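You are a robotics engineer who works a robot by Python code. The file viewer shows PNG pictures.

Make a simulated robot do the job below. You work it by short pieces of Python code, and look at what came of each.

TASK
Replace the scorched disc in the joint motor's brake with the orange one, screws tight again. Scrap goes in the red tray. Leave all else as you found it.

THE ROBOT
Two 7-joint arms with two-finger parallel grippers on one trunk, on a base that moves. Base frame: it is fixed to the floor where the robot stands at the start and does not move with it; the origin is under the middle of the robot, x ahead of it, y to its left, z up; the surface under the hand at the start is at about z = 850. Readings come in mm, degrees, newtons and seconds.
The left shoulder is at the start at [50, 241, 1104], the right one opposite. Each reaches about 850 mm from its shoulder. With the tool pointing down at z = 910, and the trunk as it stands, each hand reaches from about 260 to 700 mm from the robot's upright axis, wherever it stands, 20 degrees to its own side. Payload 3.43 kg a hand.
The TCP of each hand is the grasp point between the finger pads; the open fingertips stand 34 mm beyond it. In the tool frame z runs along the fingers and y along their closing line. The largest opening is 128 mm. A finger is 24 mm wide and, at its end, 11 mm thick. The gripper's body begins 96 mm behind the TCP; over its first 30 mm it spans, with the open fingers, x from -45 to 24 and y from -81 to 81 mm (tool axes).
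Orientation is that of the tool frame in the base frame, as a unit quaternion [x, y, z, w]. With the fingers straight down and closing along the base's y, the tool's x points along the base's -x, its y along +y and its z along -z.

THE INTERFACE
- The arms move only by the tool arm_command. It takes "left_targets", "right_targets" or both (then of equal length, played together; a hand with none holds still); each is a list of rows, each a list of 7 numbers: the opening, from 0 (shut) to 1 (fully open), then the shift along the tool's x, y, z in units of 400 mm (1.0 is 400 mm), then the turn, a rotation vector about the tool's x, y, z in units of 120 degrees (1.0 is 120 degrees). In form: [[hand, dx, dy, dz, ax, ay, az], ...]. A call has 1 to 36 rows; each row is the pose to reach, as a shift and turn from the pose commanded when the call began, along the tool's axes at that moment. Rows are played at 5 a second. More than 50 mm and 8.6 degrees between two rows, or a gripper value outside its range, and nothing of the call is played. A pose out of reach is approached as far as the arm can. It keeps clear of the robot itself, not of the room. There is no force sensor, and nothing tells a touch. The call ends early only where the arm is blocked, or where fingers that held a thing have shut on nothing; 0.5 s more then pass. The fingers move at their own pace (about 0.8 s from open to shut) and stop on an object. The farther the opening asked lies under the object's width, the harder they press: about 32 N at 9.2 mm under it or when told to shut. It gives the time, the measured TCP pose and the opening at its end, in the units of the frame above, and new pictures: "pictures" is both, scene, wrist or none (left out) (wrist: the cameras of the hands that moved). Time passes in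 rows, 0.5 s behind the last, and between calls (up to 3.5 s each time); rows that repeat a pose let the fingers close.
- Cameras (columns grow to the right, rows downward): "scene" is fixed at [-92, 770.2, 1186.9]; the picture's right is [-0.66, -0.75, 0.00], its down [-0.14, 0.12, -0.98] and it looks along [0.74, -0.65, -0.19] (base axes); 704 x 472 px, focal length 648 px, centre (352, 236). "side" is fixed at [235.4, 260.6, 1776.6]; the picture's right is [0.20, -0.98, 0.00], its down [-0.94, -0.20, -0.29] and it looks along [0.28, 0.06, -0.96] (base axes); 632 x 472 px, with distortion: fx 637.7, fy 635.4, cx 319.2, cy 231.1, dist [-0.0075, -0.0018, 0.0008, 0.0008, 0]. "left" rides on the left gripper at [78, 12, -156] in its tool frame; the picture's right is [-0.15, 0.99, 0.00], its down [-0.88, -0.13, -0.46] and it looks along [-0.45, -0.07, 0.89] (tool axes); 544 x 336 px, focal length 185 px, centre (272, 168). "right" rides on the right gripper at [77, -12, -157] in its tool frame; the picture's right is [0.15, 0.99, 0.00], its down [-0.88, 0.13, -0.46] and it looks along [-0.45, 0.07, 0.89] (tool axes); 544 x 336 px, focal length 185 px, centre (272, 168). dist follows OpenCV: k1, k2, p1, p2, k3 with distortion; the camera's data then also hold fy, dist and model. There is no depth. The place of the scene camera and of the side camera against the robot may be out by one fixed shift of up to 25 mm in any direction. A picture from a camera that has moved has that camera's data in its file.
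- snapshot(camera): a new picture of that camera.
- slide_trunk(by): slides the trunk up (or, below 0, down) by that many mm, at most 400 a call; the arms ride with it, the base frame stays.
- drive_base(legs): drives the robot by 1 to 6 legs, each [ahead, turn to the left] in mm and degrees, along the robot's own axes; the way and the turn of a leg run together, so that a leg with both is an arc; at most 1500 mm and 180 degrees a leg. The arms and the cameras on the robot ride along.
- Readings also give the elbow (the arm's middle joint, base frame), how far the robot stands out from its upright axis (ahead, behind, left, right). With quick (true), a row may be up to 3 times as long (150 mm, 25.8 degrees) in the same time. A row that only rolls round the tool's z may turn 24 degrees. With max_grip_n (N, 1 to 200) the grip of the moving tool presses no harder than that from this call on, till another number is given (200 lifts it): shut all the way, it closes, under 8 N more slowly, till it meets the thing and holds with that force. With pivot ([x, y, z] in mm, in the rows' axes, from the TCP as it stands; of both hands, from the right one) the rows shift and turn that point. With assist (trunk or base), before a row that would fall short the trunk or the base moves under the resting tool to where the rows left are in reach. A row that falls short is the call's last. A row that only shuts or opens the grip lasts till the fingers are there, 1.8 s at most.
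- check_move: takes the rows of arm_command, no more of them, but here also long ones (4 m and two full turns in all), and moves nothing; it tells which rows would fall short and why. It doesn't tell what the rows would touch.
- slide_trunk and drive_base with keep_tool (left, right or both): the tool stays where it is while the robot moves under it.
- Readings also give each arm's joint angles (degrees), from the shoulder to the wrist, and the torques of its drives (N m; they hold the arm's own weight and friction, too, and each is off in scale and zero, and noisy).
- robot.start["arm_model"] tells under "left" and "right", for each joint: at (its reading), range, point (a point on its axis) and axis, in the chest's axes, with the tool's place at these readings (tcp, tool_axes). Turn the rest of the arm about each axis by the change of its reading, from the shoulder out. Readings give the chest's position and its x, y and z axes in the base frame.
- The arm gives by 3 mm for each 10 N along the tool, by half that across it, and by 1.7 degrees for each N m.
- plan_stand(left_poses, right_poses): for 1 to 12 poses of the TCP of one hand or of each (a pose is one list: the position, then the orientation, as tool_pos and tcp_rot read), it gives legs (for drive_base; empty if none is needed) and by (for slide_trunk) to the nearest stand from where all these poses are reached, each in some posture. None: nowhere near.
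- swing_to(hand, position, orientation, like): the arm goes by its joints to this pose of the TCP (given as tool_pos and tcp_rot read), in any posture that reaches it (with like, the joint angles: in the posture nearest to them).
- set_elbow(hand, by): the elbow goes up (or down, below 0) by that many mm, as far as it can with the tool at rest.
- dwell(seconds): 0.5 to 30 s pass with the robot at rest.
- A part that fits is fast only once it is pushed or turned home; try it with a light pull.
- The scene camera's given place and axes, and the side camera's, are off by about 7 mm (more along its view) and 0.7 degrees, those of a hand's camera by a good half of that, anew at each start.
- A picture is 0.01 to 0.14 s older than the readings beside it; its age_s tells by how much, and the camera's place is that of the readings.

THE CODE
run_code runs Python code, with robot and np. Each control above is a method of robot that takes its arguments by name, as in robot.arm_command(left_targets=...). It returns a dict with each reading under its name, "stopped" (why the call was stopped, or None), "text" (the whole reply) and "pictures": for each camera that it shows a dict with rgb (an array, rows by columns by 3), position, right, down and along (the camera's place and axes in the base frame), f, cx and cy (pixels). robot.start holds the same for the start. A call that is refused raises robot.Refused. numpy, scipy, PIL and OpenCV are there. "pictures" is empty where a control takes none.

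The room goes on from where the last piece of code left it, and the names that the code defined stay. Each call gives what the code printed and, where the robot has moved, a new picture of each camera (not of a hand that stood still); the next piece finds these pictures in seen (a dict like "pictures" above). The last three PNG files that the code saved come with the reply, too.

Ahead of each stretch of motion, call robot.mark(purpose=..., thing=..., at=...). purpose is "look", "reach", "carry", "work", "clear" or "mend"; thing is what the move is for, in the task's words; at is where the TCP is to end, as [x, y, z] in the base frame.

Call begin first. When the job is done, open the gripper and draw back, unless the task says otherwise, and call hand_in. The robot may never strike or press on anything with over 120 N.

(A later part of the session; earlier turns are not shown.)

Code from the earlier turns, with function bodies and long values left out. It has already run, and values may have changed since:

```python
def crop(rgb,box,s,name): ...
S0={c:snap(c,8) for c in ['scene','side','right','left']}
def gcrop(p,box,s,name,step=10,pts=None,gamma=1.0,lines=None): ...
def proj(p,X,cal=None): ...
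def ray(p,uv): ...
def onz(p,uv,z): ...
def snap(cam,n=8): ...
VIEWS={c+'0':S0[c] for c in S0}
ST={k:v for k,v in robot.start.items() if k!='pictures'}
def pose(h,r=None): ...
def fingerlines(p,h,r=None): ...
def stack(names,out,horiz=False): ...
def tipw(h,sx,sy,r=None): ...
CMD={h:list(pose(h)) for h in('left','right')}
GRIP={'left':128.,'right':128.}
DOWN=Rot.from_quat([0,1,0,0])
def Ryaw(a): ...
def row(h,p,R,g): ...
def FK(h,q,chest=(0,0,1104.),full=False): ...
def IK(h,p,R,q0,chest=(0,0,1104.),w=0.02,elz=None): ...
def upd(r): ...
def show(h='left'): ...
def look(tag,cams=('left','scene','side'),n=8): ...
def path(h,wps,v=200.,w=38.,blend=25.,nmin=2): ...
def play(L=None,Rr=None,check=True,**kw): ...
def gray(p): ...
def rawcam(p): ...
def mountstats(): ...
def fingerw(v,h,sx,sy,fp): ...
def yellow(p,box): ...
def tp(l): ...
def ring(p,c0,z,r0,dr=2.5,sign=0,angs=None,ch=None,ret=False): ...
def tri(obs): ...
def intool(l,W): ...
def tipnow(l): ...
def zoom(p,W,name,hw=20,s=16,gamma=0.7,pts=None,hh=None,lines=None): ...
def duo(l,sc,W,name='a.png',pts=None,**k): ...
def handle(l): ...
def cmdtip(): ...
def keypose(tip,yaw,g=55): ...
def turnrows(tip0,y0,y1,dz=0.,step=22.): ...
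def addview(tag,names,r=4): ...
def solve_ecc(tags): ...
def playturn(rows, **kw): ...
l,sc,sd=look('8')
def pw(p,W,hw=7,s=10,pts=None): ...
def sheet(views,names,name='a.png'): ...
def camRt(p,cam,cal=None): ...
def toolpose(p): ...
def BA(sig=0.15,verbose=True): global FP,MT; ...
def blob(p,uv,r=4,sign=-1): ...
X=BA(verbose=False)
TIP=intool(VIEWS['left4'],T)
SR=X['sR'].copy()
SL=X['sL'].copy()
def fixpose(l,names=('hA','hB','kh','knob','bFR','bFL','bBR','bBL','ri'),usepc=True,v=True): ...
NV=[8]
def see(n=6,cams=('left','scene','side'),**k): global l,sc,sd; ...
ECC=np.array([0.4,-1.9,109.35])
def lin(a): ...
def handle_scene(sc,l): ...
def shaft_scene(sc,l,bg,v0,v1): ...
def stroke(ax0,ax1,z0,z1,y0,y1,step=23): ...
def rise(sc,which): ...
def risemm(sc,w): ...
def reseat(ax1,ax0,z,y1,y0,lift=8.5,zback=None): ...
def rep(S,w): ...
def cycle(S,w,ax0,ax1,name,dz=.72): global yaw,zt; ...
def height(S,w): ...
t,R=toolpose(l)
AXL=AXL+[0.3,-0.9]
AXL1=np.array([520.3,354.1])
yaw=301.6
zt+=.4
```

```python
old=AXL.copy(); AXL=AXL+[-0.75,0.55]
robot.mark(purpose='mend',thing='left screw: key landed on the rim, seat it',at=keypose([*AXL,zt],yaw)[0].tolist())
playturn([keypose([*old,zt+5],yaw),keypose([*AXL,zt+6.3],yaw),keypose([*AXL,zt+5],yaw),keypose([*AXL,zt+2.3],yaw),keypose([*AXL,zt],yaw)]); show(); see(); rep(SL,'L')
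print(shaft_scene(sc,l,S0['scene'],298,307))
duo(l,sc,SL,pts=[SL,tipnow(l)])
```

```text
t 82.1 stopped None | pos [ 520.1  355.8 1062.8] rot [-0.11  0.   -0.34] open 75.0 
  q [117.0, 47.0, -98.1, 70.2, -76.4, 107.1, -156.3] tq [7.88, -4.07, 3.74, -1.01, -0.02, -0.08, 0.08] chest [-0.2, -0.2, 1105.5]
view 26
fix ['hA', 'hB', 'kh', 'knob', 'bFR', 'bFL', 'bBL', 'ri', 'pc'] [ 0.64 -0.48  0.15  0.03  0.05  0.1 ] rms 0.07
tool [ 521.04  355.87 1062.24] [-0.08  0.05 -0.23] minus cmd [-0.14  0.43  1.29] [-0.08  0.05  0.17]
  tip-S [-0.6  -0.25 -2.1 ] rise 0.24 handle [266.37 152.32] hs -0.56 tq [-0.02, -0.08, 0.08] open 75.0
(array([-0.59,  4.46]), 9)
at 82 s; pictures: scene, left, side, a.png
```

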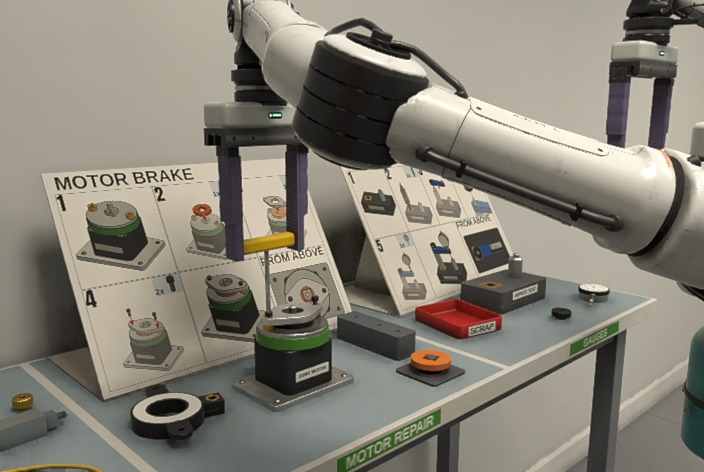

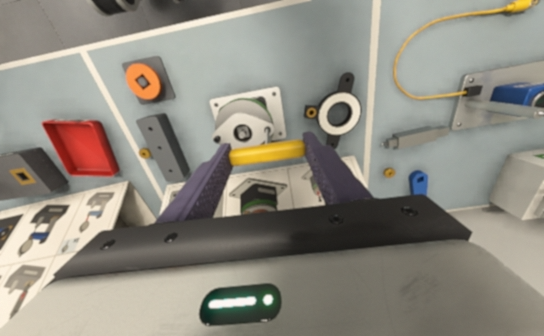

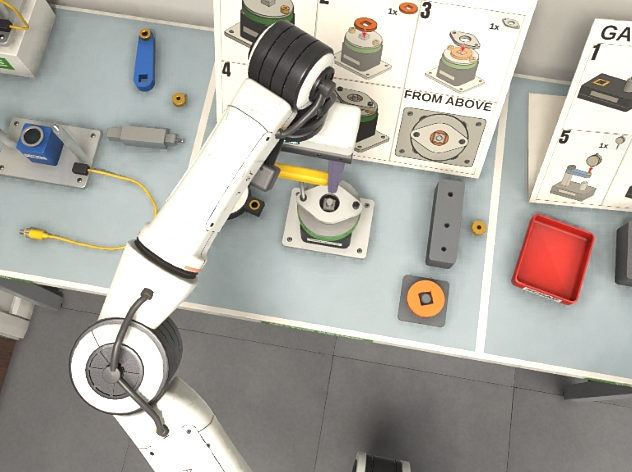

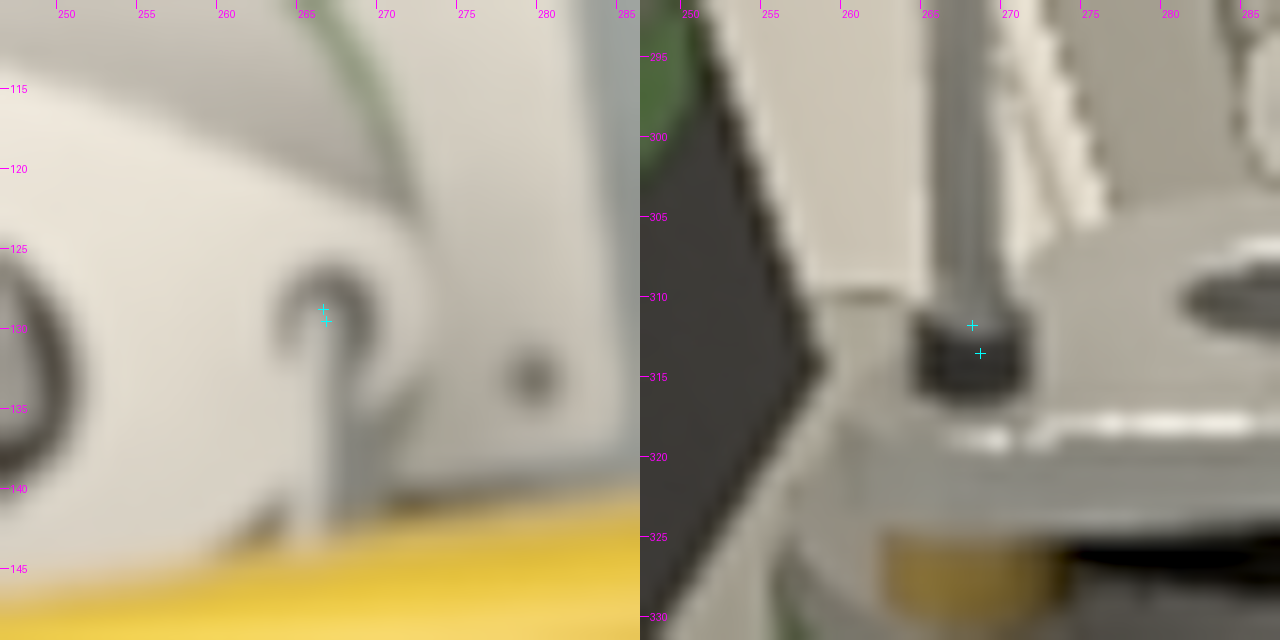

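```python
TIP=TIP+[-0.6,0.15,0]; ECC=ECC+[-0.8,0,0]; AXL=cmdtip()[:2]; AXL1=np.array([520.5,354.1]); print(AXL,tipnow(l)-SL)
def rep(S,w): 
    d=tipnow(l)-S; print('  tip-S',d,'rise',risemm(sc,w),'handle',handle(l)[:2],'hs %.2f'%handle_scene(sc,l),'shaft',shaft_scene(sc,l,S0['scene'],*((292,301) if w=='L' else (278,287)))[0],'tq',ST['left_joint torques'][4:],'open',ST['left_opening']); return d
def tiperr(S,w):
    d=(tipnow(l)-S)[:2]; s=shaft_scene(sc,l,S0['scene'],*((292,301) if w=='L' else (278,287)))[0]
    if s is not None: d=d-0.7*s[0]*1.2*np.array([.6,.8])
    return d
def cycle2(S,w,ax0,ax1,name,y0,y1,dz,verb,lift=8.5):
    global yaw,zt
    robot.mark(purpose='work',thing=name+': reset the key for the next stroke',at=keypose([*ax0,zt+7],y0)[0].tolist())
    playturn([keypose([*ax1,zt+3],yaw),keypose([*ax1,zt+lift],yaw)]+stroke(ax1,ax0,zt+lift,zt+lift,yaw,y0)+[keypose([*ax0,zt+7],y0)]); yaw=y0
    see(cams=('left','scene'),v=False); rep(S,w); e=tiperr(S,w); print('  err',e)
    if np.linalg.norm(e)>2 or ST['stopped']: return False
    ax=ax0-0.8*e; ax0-=0.4*e
    robot.mark(purpose='work',thing=name+': '+verb+' with the key',at=keypose([*ax1,zt+dz],y1)[0].tolist())
    playturn([keypose([*ax,zt+5.8],y0),keypose([*ax,zt+2.8],y0),keypose([*ax,zt],y0)]+stroke(ax,ax1,zt,zt+dz,y0,y1)); yaw=y1; zt+=dz
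    see(cams=('left','scene'),v=False); d=rep(S,w); over=toolpose(l)[0][2]-CMD['left'][0][2]
    return not ST['stopped'] and over<3.3
robot.mark(purpose='work',thing='left screw: unscrew with the key',at=CMD['left'][0].tolist())
playturn(stroke(AXL,AXL1,zt,zt+.8,yaw,301.6)); yaw=301.6; zt+=.8; see(cams=('left','scene')); rep(SL,'L')
print(cycle2(SL,'L',AXL,AXL1,'left screw',-0.4,301.6,.8,'unscrew'))
duo(l,sc,SL,pts=[SL,tipnow(l)])
```

```text
[521.57 353.54] [ 0.   -0.11 -2.1 ]
view 27
fix ['hA', 'hB', 'bFL', 'bBL', 'ri'] [-1.12 -0.81 -1.01  0.04  0.06 -0.13] rms 0.09
tool [ 521.87  355.94 1063.23] [ -0.07  -0.3  -58.13] minus cmd [-0.03  0.5   1.48] [-0.2  -0.22  0.27]
  tip-S [ 0.04  0.52 -1.11] rise 1.34 handle [268.69 152.06] hs 0.74 shaft [0.17 4.37] tq [0.19, 0.41, 0.07] open 75.0
view 28
tool [ 521.27  356.34 1069.1 ] [ 0.05  0.18 -0.32] minus cmd [0.09 0.89 0.35] [0.05 0.18 0.08]
  tip-S [-0.01  0.61  4.75] rise 1.19 handle [266.35 152.29] hs -0.45 shaft [-0.28  4.41] tq [-0.01, -0.03, 0.06] open 75.0
  err [0.13 0.8 ]
view 29
tool [ 522.07  355.37 1063.43] [  0.23  -0.1  -58.02] minus cmd [ 0.16 -0.07  0.88] [ 0.15 -0.19  0.38]
  tip-S [ 0.17  0.61 -0.92] rise 2.46 handle [268.73 152.04] hs 0.39 shaft [0.27 4.59] tq [0.08, 0.19, 0.01] open 75.0
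True
at 94 s; pictures: scene, left, side, a.png
```

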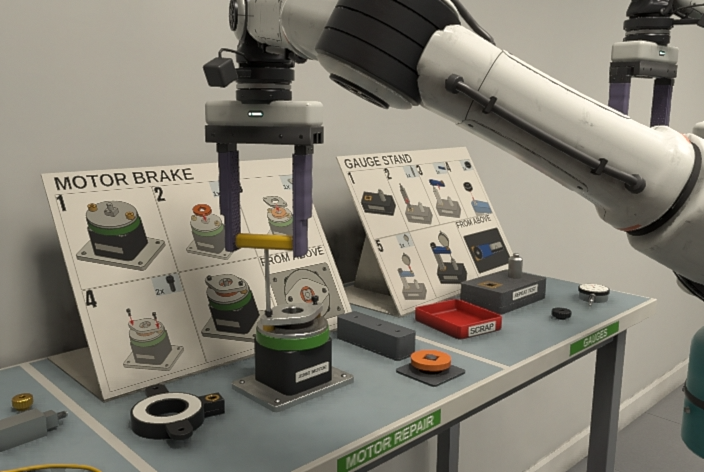

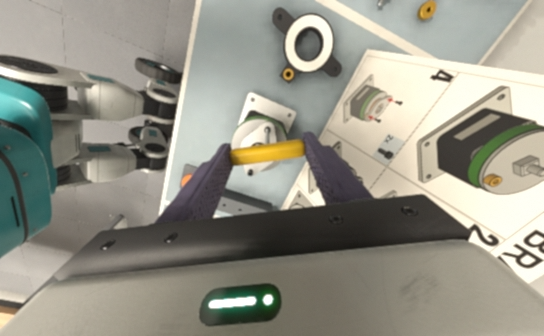

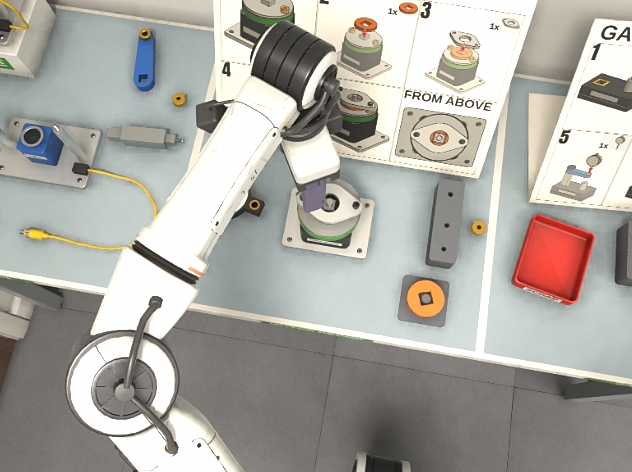

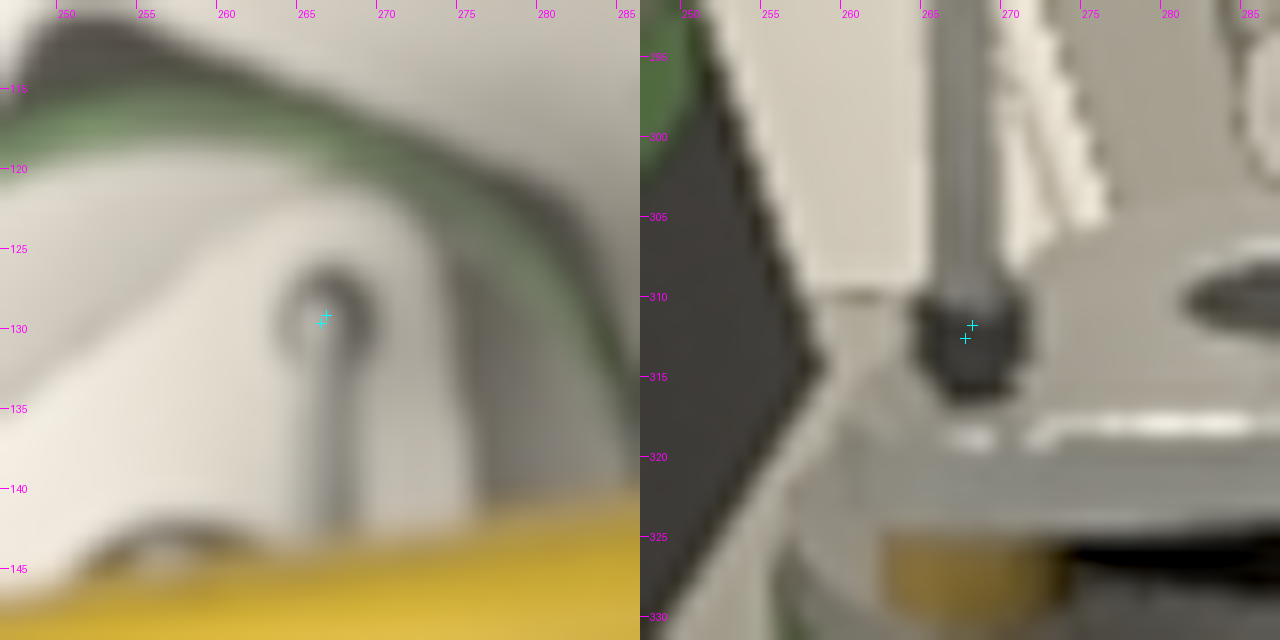

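```python
for i in range(4):
    r0=risemm(sc,'L')
    if not cycle2(SL,'L',AXL,AXL1,'left screw',-0.4,301.6,.75 if i<3 else .4,'unscrew'): print('halt'); break
    if risemm(sc,'L')-r0<0.25: print('rise stalls'); break
print(i,zt); duo(l,sc,SL,pts=[SL,tipnow(l)])
```

```text
view 30
tool [ 522.04  355.16 1069.42] [ 0.07 -0.16 -0.12] minus cmd [ 0.91  0.04 -0.13] [ 0.07 -0.16  0.28]
  tip-S [ 1.4  -0.52  5.07] rise 2.22 handle [266.33 152.31] hs -0.66 shaft [-0.44  4.47] tq [-0.05, -0.02, 0.06] open 75.0
  err [ 1.62 -0.23]
view 31
tool [ 522.3   355.27 1064.9 ] [  0.06  -0.01 -58.15] minus cmd [ 0.4  -0.16  1.6 ] [ 0.05 -0.04  0.25]
  tip-S [0.11 0.32 0.55] rise 3.04 handle [268.6  152.04] hs 0.95 shaft [-0.01  4.37] tq [0.13, 0.32, 0.07] open 75.0
view 32
tool [ 520.57  356.21 1070.09] [-0.07  0.14 -0.32] minus cmd [ 0.1   0.99 -0.21] [-0.07  0.14  0.08]
  tip-S [-0.63  0.25  5.75] rise 2.77 handle [266.35 152.26] hs -0.50 shaft [-0.23  4.46] tq [-0.01, 0.08, 0.05] open 75.0
  err [-0.52  0.41]
view 33
tool [ 521.79  355.4  1065.85] [  0.07  -0.26 -58.2 ] minus cmd [-0.12 -0.03  1.8 ] [-0.07 -0.25  0.2 ]
  tip-S [0.01 0.24 1.5 ] rise 3.74 handle [268.65 152.03] hs 0.93 shaft [-0.03  4.43] tq [0.28, 0.21, 0.07] open 75.0
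view 34
tool [ 520.74  355.   1071.94] [ 0.2  -0.13 -0.17] minus cmd [ 0.06 -0.05  0.89] [ 0.2  -0.13  0.23]
  tip-S [ 0.04 -0.45  7.59] rise 3.57 handle [266.34 152.28] hs -0.30 shaft [0.12 4.47] tq [-0.08, -0.04, 0.09] open 75.0
  err [-0.01 -0.53]
view 35
tool [ 521.69  354.91 1066.5 ] [  0.28  -0.1  -58.08] minus cmd [-0.22 -0.52  1.7 ] [ 0.19 -0.21  0.32]
  tip-S [-0.16  0.24  2.15] rise 4.62 handle [268.69 152.01] hs 0.94 shaft [-0.13  4.43] tq [0.1, -0.06, 0.05] open 75.0
view 36
tool [ 521.12  355.65 1072.04] [ 0.04 -0.   -0.13] minus cmd [0.43 0.39 0.24] [ 0.04 -0.    0.27]
  tip-S [ 0.18 -0.1   7.7 ] rise 4.27 handle [266.34 152.25] hs -0.43 shaft [-0.44  4.29] tq [-0.01, 0.03, 0.02] open 75.0
  err [0.4  0.19]
view 37
tool [ 522.48  355.11 1067.05] [  0.02   0.25 -58.06] minus cmd [ 0.57 -0.33  1.85] [0.14 0.2  0.34]
  tip-S [-0.17  0.33  2.71] rise 4.3 handle [268.64 152.01] hs 1.41 shaft [-0.03  4.57] tq [0.1, 0.25, -0.01] open 75.0
rise stalls
3 955.8499999999999
at 126 s; pictures: scene, side, a.png
```

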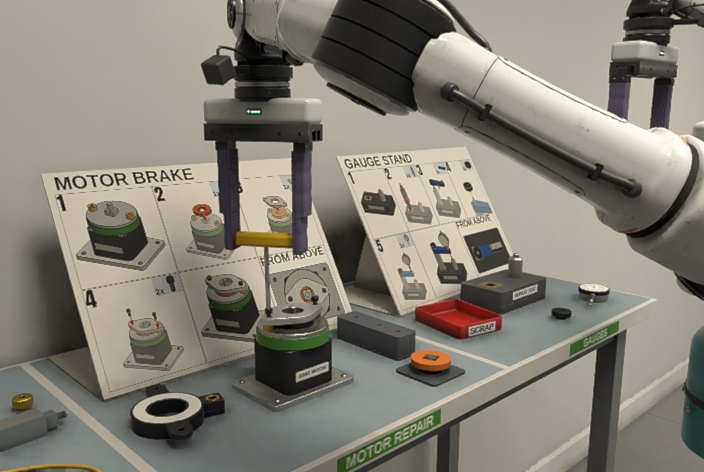

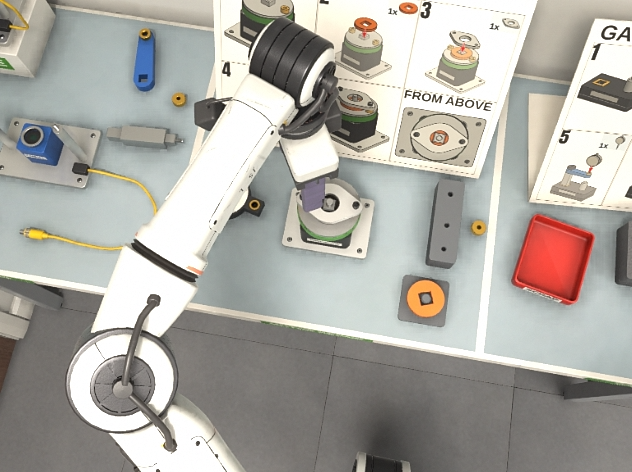

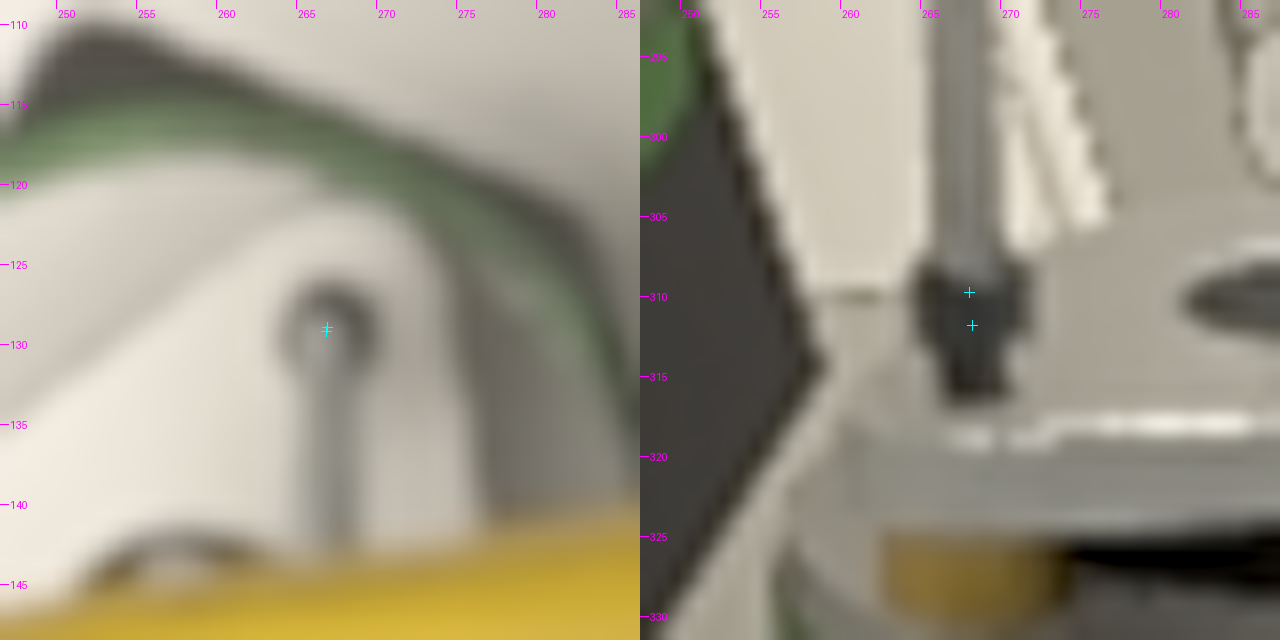

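```python
KH=X['kh'].copy(); print(KH)
def ypath(wps,v=150.,w=105.,blend=25.,ecc=None,nmin=2):
    """wps: (point, yaw, grip); point is the TCP, or the point ecc in the tool. Rows with rounded corners, yaw unwrapped."""
    e=np.zeros(3) if ecc is None else ecc
    ps=np.array([CMD['left'][0]+CMD['left'][1].apply(e)]+[np.asarray(x[0],float) for x in wps]); ys=[yaw]+[x[1] for x in wps]; gs=[GRIP['left']]+[x[2] for x in wps]
    vs=[x[3] if len(x)>3 else v for x in wps]
    d=[max(np.linalg.norm(ps[i+1]-ps[i])/vs[i],abs(ys[i+1]-ys[i])/w,1e-3) for i in range(len(wps))]
    s=np.concatenate([[0],np.cumsum(d)]); T=s[-1]
    lin_=lambda u:np.array([np.interp(u,s,ps[:,k]) for k in range(3)])
    def P(u):
        for i in range(1,len(wps)):
            b0=min(blend/max(np.linalg.norm(ps[i]-ps[i-1]),1e-6),.5)*d[i-1]; b1=min(blend/max(np.linalg.norm(ps[i+1]-ps[i]),1e-6),.5)*d[i]; b0=b1=min(b0,b1)
            if s[i]-b0<u<s[i]+b1:
                k=(u-s[i]+b0)/(b0+b1); return (1-k)**2*lin_(s[i]-b0)+2*k*(1-k)*ps[i]+k*k*lin_(s[i]+b1)
        return lin_(u)
    ta=min(0.4,max(T,0.2)); n=max(nmin,int(np.ceil((T+ta)/0.2))); TT=n*0.2; ta=min(ta,TT/2); vm=T/(TT-ta); out=[]
    for i in range(1,n+1):
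        t=i*0.2; u=vm*t*t/2/ta if t<ta else (T-vm*(TT-t)**2/2/ta if t>TT-ta else vm*(t-ta/2)); u=min(max(u,0),T)
        R=Ryaw(np.interp(u,s,ys)); out.append((P(u)-R.apply(e),R,float(np.interp(u,s,gs))))
    return out
def go(wps,pre=(),post=(),dry=False,ecc=None,kw={},**k):
    global yaw
    rows=list(pre)+ypath(wps,ecc=ecc,**k); rows+=[(rows[-1][0],rows[-1][1],g) for g in post]
    Rs=[CMD['left'][1]]+[x[1] for x in rows]; q=max(np.degrees((Rs[i].inv()*Rs[i+1]).magnitude()) for i in range(len(rows)))>8.5
    if dry:
        for p,R,g in rows: print(p+(0 if ecc is None else R.apply(ecc)),round(np.degrees((R*DOWN.inv()).as_rotvec())[2],1),round(g,1))
        return
    r=playturn(rows,**(dict(quick=True) if q else {}),**kw); yaw=wps[-1][1]; show(); return r
W=[([*AXL1,985],yaw,55,50),([KH[0],KH[1],975],1.6,55),([KH[0],KH[1],891],1.6,55,90)]
go(W,ecc=ECC,blend=14,dry=True)
robot.mark(purpose='carry',thing='T-handle hex key back to its block',at=keypose([KH[0],KH[1],853],1.6)[0].tolist())
go(W,ecc=ECC,blend=14); see(usepc=False); print(tipnow(l)-KH,risemm(sc,'L'),risemm(sc,'R'))
duo(l,sc,KH,pts=[KH,tipnow(l)]); zoom(sd,KH,'b.png',pts=[KH,tipnow(l)]); zoom(sc,X['pc'],'c.png',hw=45,hh=28,s=12)
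```

```text
[593.43 144.64 885.27]
[520.5  354.1  958.33] -58.4 55.0
[520.5  354.1  965.79] -58.4 55.0
[520.5  354.1  975.73] -58.4 55.0
[521.83 350.29 982.89] -59.8 55.0
[525.92 338.55 984.26] -80.7 55.0
[530.99 323.97 983.56] -101.6 55.0
[536.06 309.4  982.87] -122.4 55.0
[541.14 294.82 982.17] -143.3 55.0
[546.21 280.25 981.47] -164.2 55.0
[551.29 265.68 980.78] 175.0 55.0
[556.36 251.1  980.08] 154.1 55.0
[561.44 236.53 979.39] 133.2 55.0
[566.51 221.96 978.69] 112.3 55.0
[571.59 207.38 978.  ] 91.5 55.0
[576.66 192.81 977.3 ] 70.6 55.0
[581.73 178.24 976.6 ] 49.7 55.0
[586.81 163.66 975.91] 28.8 55.0
[591.51 150.15 973.96] 8.0 55.0
[593.42 144.68 962.52] 1.6 55.0
[593.43 144.64 944.67] 1.6 55.0
[593.43 144.64 926.78] 1.6 55.0
[593.43 144.64 908.89] 1.6 55.0
[593.43 144.64 895.47] 1.6 55.0
[593.43 144.64 891.  ] 1.6 55.0
t 131.2 stopped None | pos [ 593.7  147.  1000.5] rot [ 0.11 -0.11  1.83] open 75.0 
  q [105.6, 15.7, -94.5, 51.8, -78.2, 99.0, -141.9] tq [12.06, 0.39, 3.94, -1.47, -0.04, -0.02, 0.02] chest [0.5, -0.5, 1104.3]
view 38
fix ['hA', 'hB', 'knob', 'bFR', 'bBR', 'ri'] [ 0.5  -0.65 -0.02  0.23 -0.04 -0.17] rms 0.20
tool [ 593.07  146.62 1000.86] [ 0.25 -0.19  1.56] minus cmd [0.09 0.09 0.51] [ 0.26 -0.19 -0.04]
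[-0.01  0.88  6.45] 6.99 4.93
at 131 s; pictures: scene, left, side, a.png, b.png, c.png
```

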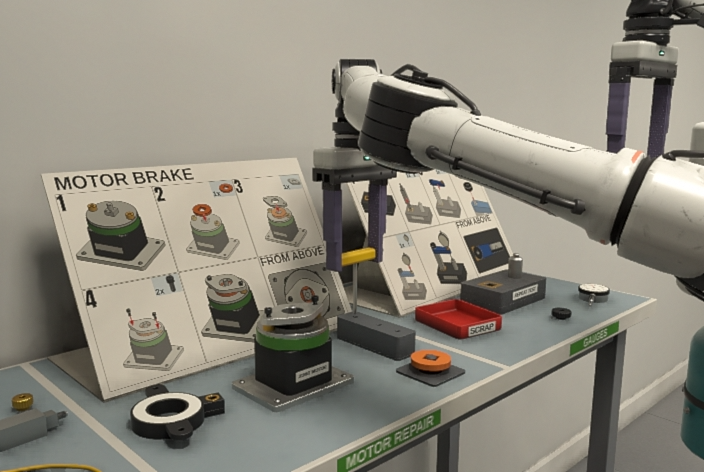

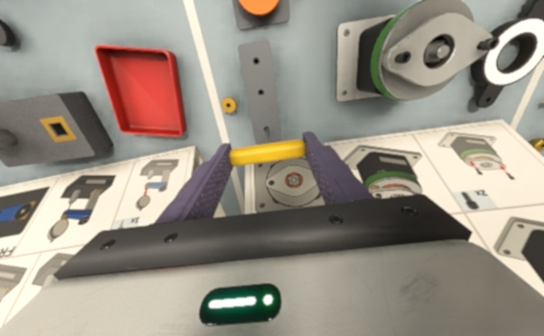

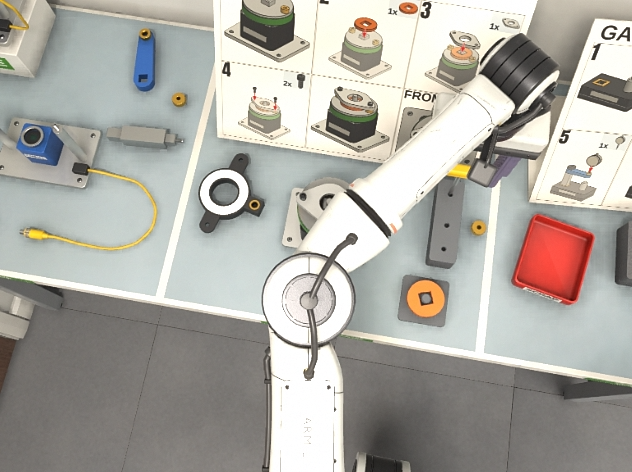

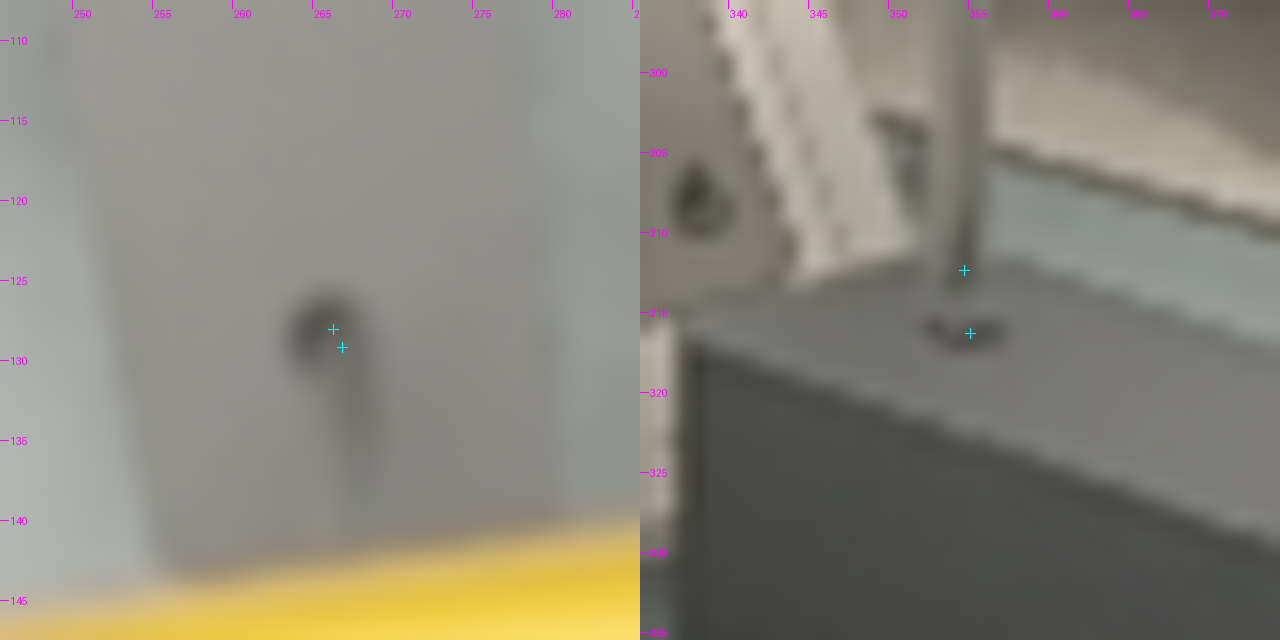

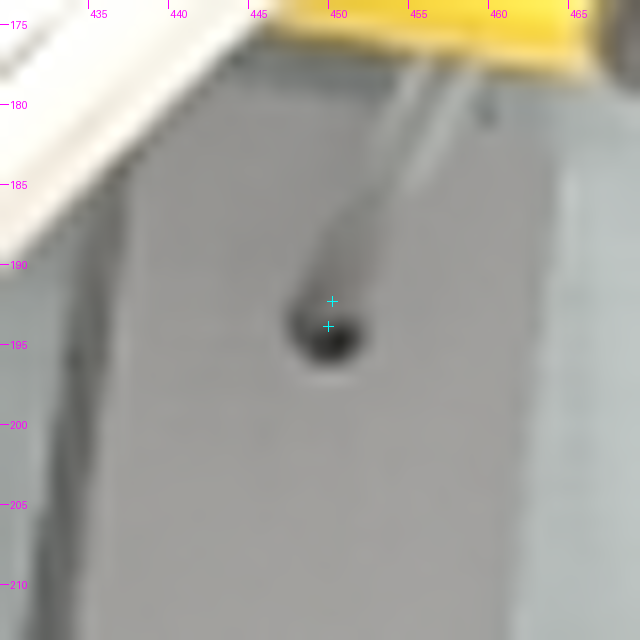

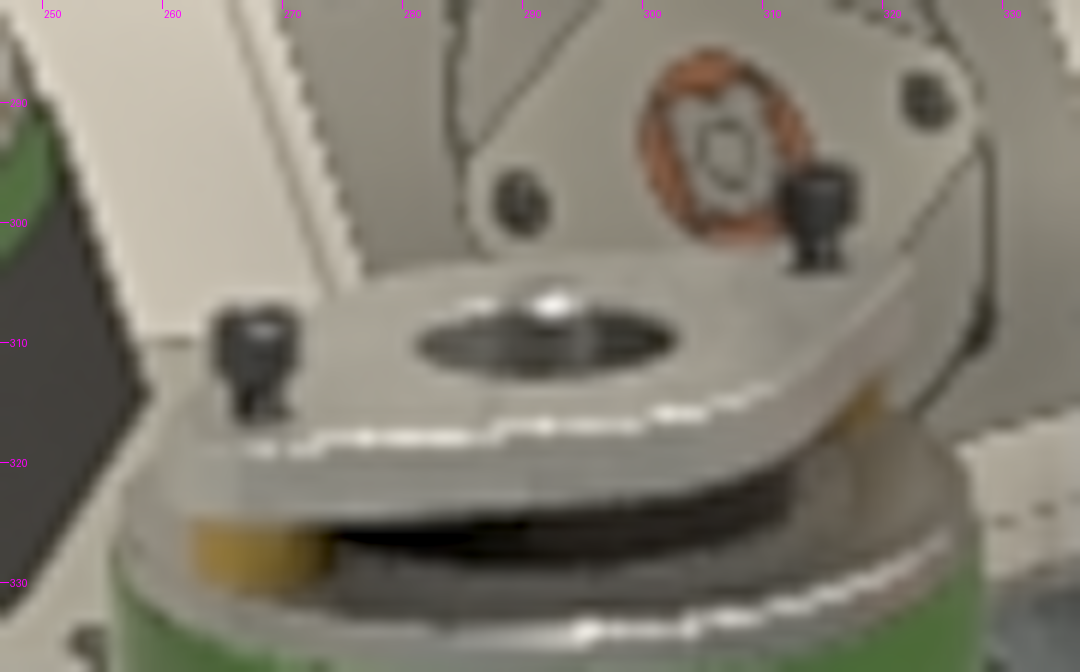

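```python
KAX=KH[:2]+[-0.2,-1.3]
go([([*KAX,888],yaw,55),([*KAX,881],yaw,55)],ecc=ECC,v=25,blend=2); see(usepc=False,names=('hA','hB','knob')); d=tipnow(l)-KH; print(d)
duo(l,sc,KH,pts=[KH,tipnow(l)])
if d[2]<-3:
    go([([KAX[0],KAX[1]+0.3,853.9],yaw,55)],ecc=ECC,v=50); see(usepc=False,names=('hA','hB','knob')); print(tipnow(l)-KH,handle(l))
```

```text
t 132.7 stopped None | pos [593.3 146.8 990.2] rot [ 0.11 -0.23  1.83] open 75.0 
  q [104.8, 16.3, -94.6, 53.2, -78.6, 97.9, -141.0] tq [12.11, -0.7, 3.61, -0.73, 0.02, 0.15, 0.08] chest [0.5, -0.6, 1104.3]
view 39
fix ['hA', 'hB', 'knob'] [ 0.84 -0.16 -0.06 -0.01 -0.04  0.03] rms 0.06
tool [592.56 145.8  989.99] [ 0.07 -0.32  1.77] minus cmd [-0.22  0.57 -0.36] [ 0.07 -0.32  0.17]
[-0.26 -0.29 -4.41]
t 133.9 stopped None | pos [593.  145.5 963.8] rot [-0.11 -0.11  1.72] open 75.0 
  q [102.3, 17.3, -95.1, 55.2, -79.5, 95.3, -140.3] tq [11.21, 0.77, 3.37, -0.4, 0.11, 0.48, 0.06] chest [0.6, -0.7, 1104.4]
view 40
fix ['hA', 'hB', 'knob'] [ 0.23 -0.6   0.15 -0.03 -0.01 -0.01] rms 0.05
tool [593.25 145.91 962.76] [-0.13 -0.1   1.77] minus cmd [ 0.47  0.37 -0.49] [-0.13 -0.1   0.17]
[  0.02  -0.57 -31.63] [ 267.06  152.22 1300.16]
at 134 s; pictures: scene, left, side, a.png
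```

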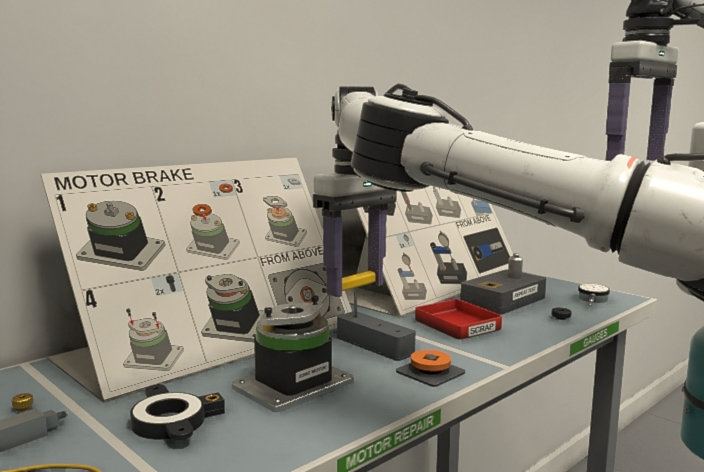

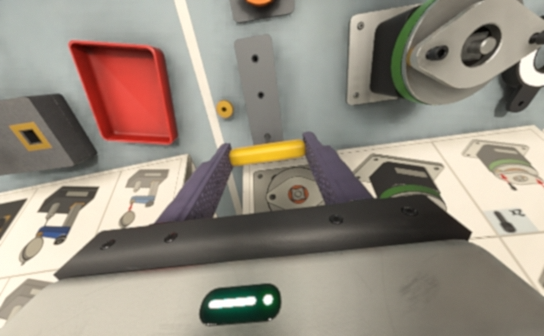

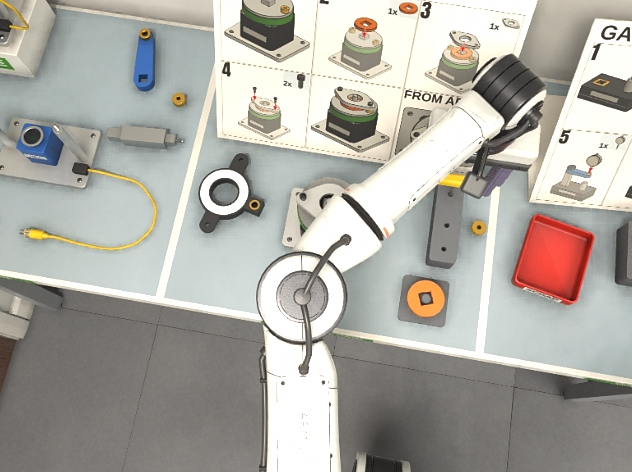

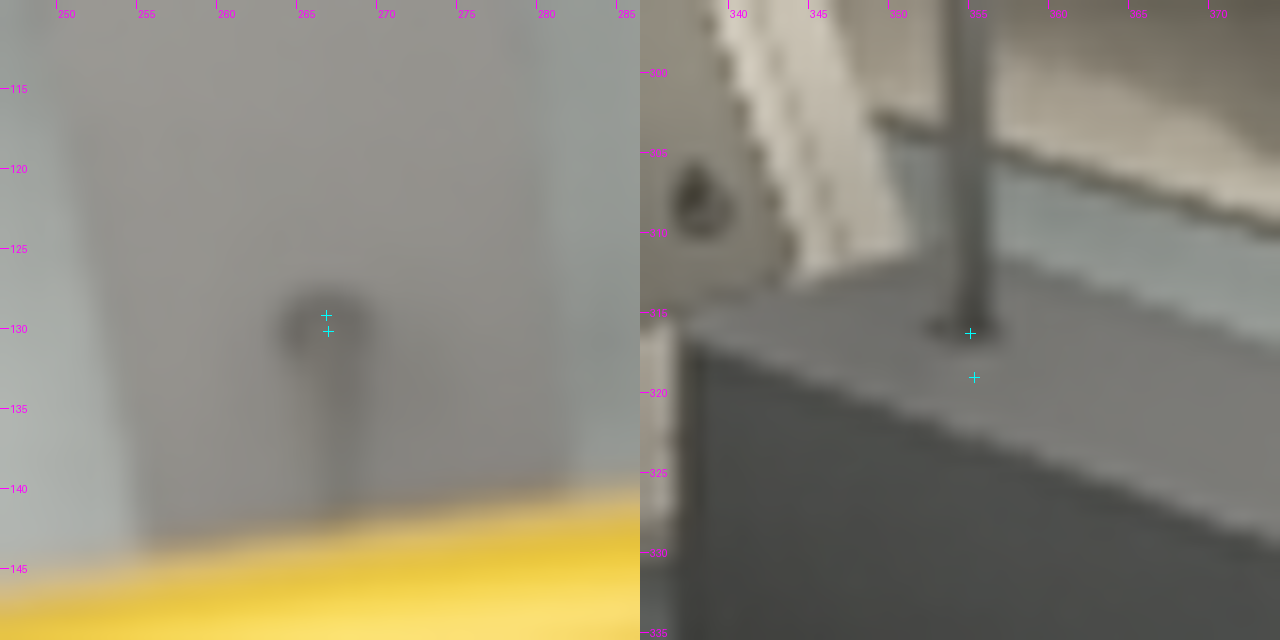

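```python
c0=CMD['left'][0].copy(); KEYREL=c0.copy()
robot.mark(purpose='clear',thing='T-handle hex key',at=(c0+[0,0,45]).tolist())
playturn([(c0,Ryaw(yaw),90)])
robot.mark(purpose='reach',thing='right screw',at=[SR[0],SR[1],986])
go([(c0+[0,0,40],yaw,90,100),(c0+[-10,20,55],yaw,85),([SR[0],SR[1],1015],yaw,26),([SR[0],SR[1],998],yaw,24,60)],blend=15)
see(); 
def fl(l):
    t,R=toolpose(l); o=l['st']['left_opening']/2; L=[]
    for s in(-1,1):
        L.append(t+R.apply([[12,s*o,10],[12,s*o,34],[-12,s*o,34],[-12,s*o,10]])); L.append(t+R.apply([[12,s*o,34],[12,s*(o+10),34],[-12,s*(o+10),34],[-12,s*o,34]]))
    return L
duo(l,sc,SR+[0,0,5],pts=[SR+[0,0,5]],lines=fl(l),hw=28,s=12); zoom(sc,X['hc'],'b.png',hw=45,s=8,pts=[X['hc']]); zoom(sd,X['pc'],'c.png',hw=45,hh=28,s=12,pts=[SR+[0,0,5],SL+[0,0,5]])
```

```text
t 137.2 stopped None | pos [523.2 281.3 998.8] rot [ 0.   -0.11  1.72] open 25.0 
  q [108.4, 44.2, -94.7, 80.6, -78.2, 100.0, -141.5] tq [9.77, -2.2, 4.61, -1.19, -0.03, -0.03, 0.05] chest [0.5, -0.5, 1104.5]
view 41
fix ['hA', 'hB', 'kh', 'knob', 'bFR', 'bFL', 'ri'] [ 0.39 -0.3   0.04  0.03 -0.02  0.01] rms 0.24
tool [522.17 281.69 998.9 ] [-0.12 -0.06  1.74] minus cmd [-0.51  1.06  0.9 ] [-0.12 -0.06  0.14]
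at 137 s; pictures: scene, left, side, a.png, b.png, c.png
```

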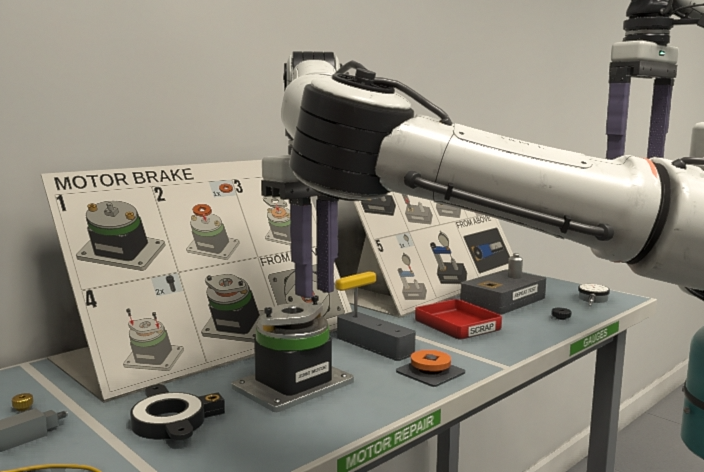

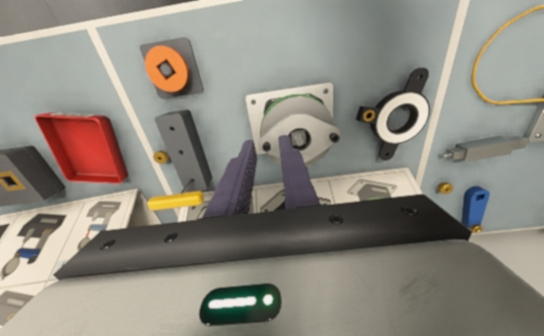

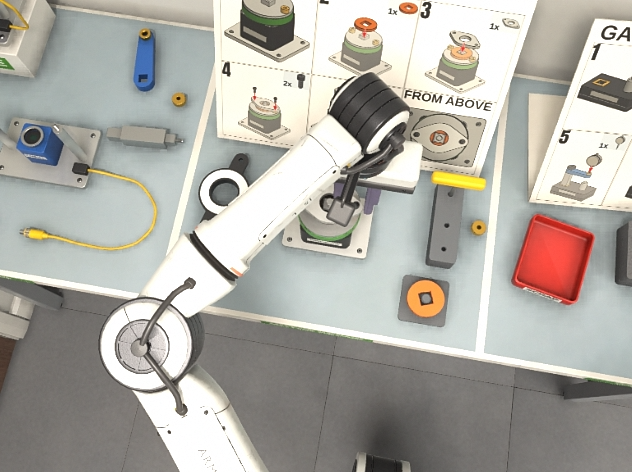

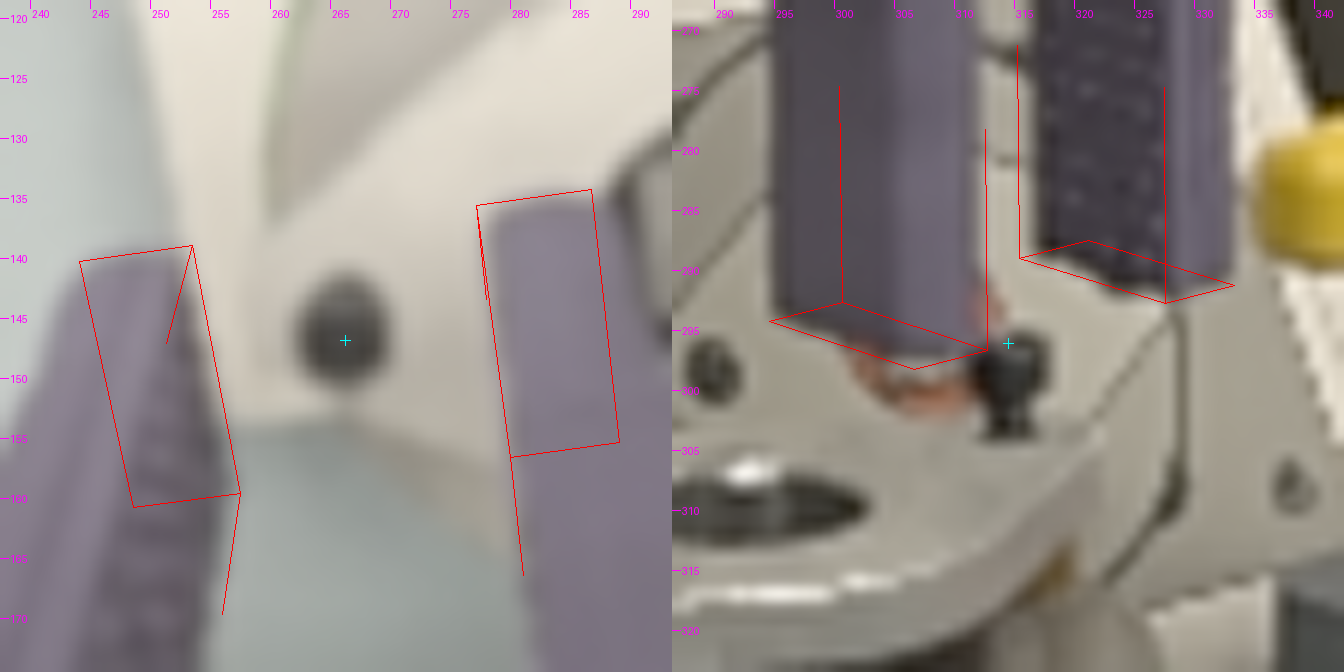

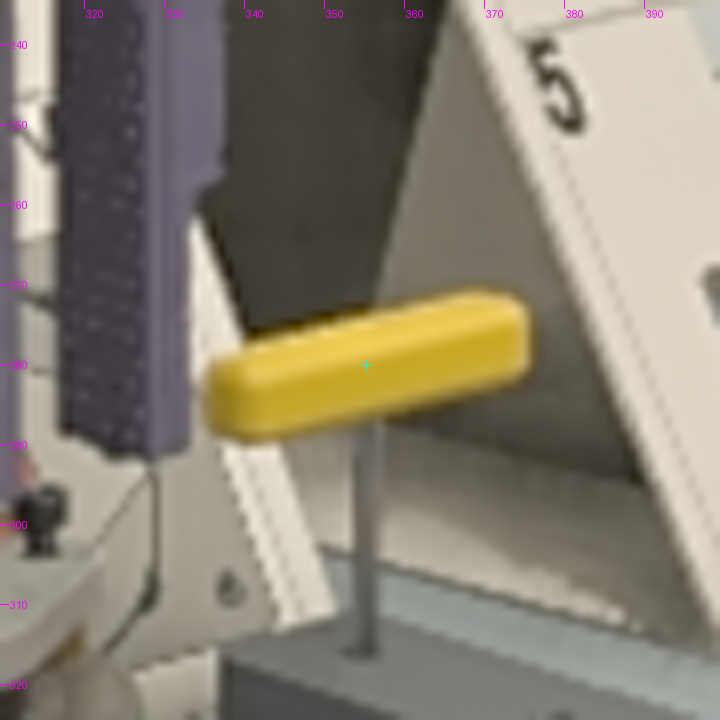

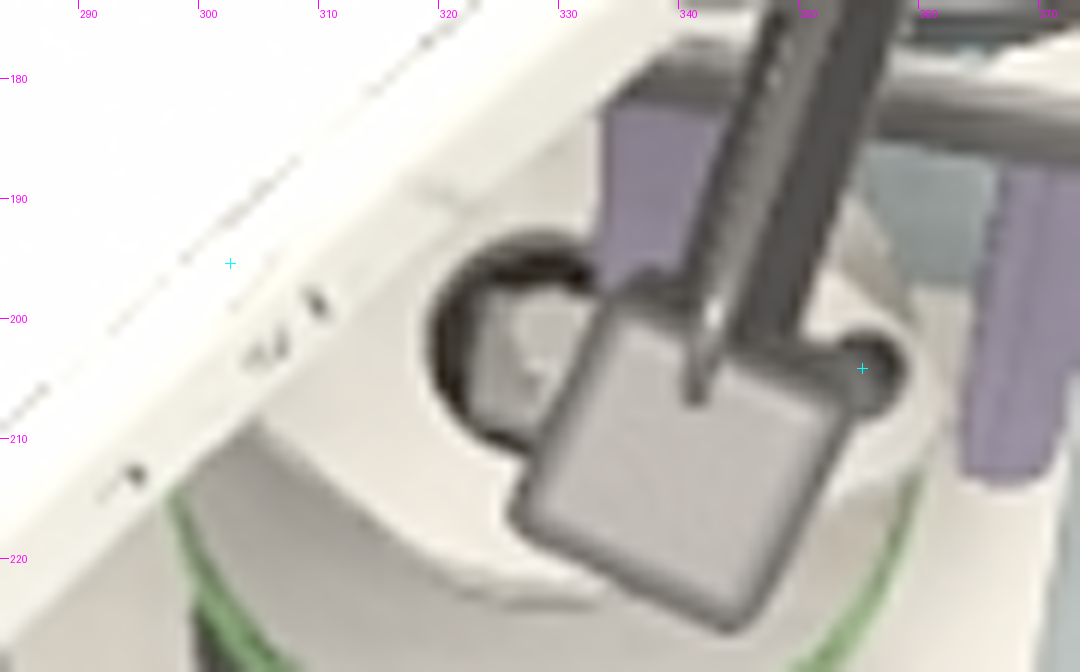

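```python
g0=np.array([SR[0]+0.2,SR[1]-0.7,985.8])
go([(g0,yaw,18)],v=30,post=[13,0]); see(usepc=False); GR=(toolpose(l),g0.copy(),NV[0])
duo(l,sc,SR+[0,0,5],'a.png',hw=24,s=14)
robot.mark(purpose='carry',thing='right screw to the block',at=[X['hA'][0],X['hA'][1],921])
go([(g0+[0,0,5],yaw,0)],v=20); see(usepc=False)
duo(l,sc,SR+[0,0,5],'b.png',hw=24,s=14)
```

```text
t 139.1 stopped None | pos [523.  280.2 986.4] rot [ 0.   -0.11  1.72] open 8.8 
  q [107.2, 44.5, -95.0, 81.5, -78.9, 98.7, -141.0] tq [9.79, -2.23, 4.82, -1.37, -0.02, 0.02, 0.03] chest [0.5, -0.6, 1104.5]
view 42
fix ['hA', 'hB', 'kh', 'knob', 'bFR', 'bFL', 'ri'] [ 0.06 -0.65 -1.2  -0.05  0.02  0.08] rms 0.14
tool [522.46 280.66 986.31] [-0.1  -0.14  1.77] minus cmd [-0.42  0.72  0.51] [-0.1  -0.14  0.17]
t 140.0 stopped None | pos [521.6 281.3 990.2] rot [ 0.   -0.11  1.72] open 8.8 
  q [107.6, 44.4, -94.8, 81.2, -78.7, 99.2, -141.1] tq [10.16, -3.07, 4.82, -1.65, 0.02, 0.07, 0.02] chest [0.5, -0.6, 1104.5]
view 43
fix ['hA', 'hB', 'kh', 'knob', 'bFR', 'bFL', 'ri'] [-0.35 -0.69 -0.06 -0.04  0.02 -0.  ] rms 0.13
tool [522.56 280.75 990.6 ] [-0.12 -0.11  1.7 ] minus cmd [-0.32  0.81 -0.2 ] [-0.12 -0.11  0.1 ]
at 140 s; pictures: scene, left, side, a.png, b.png
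```

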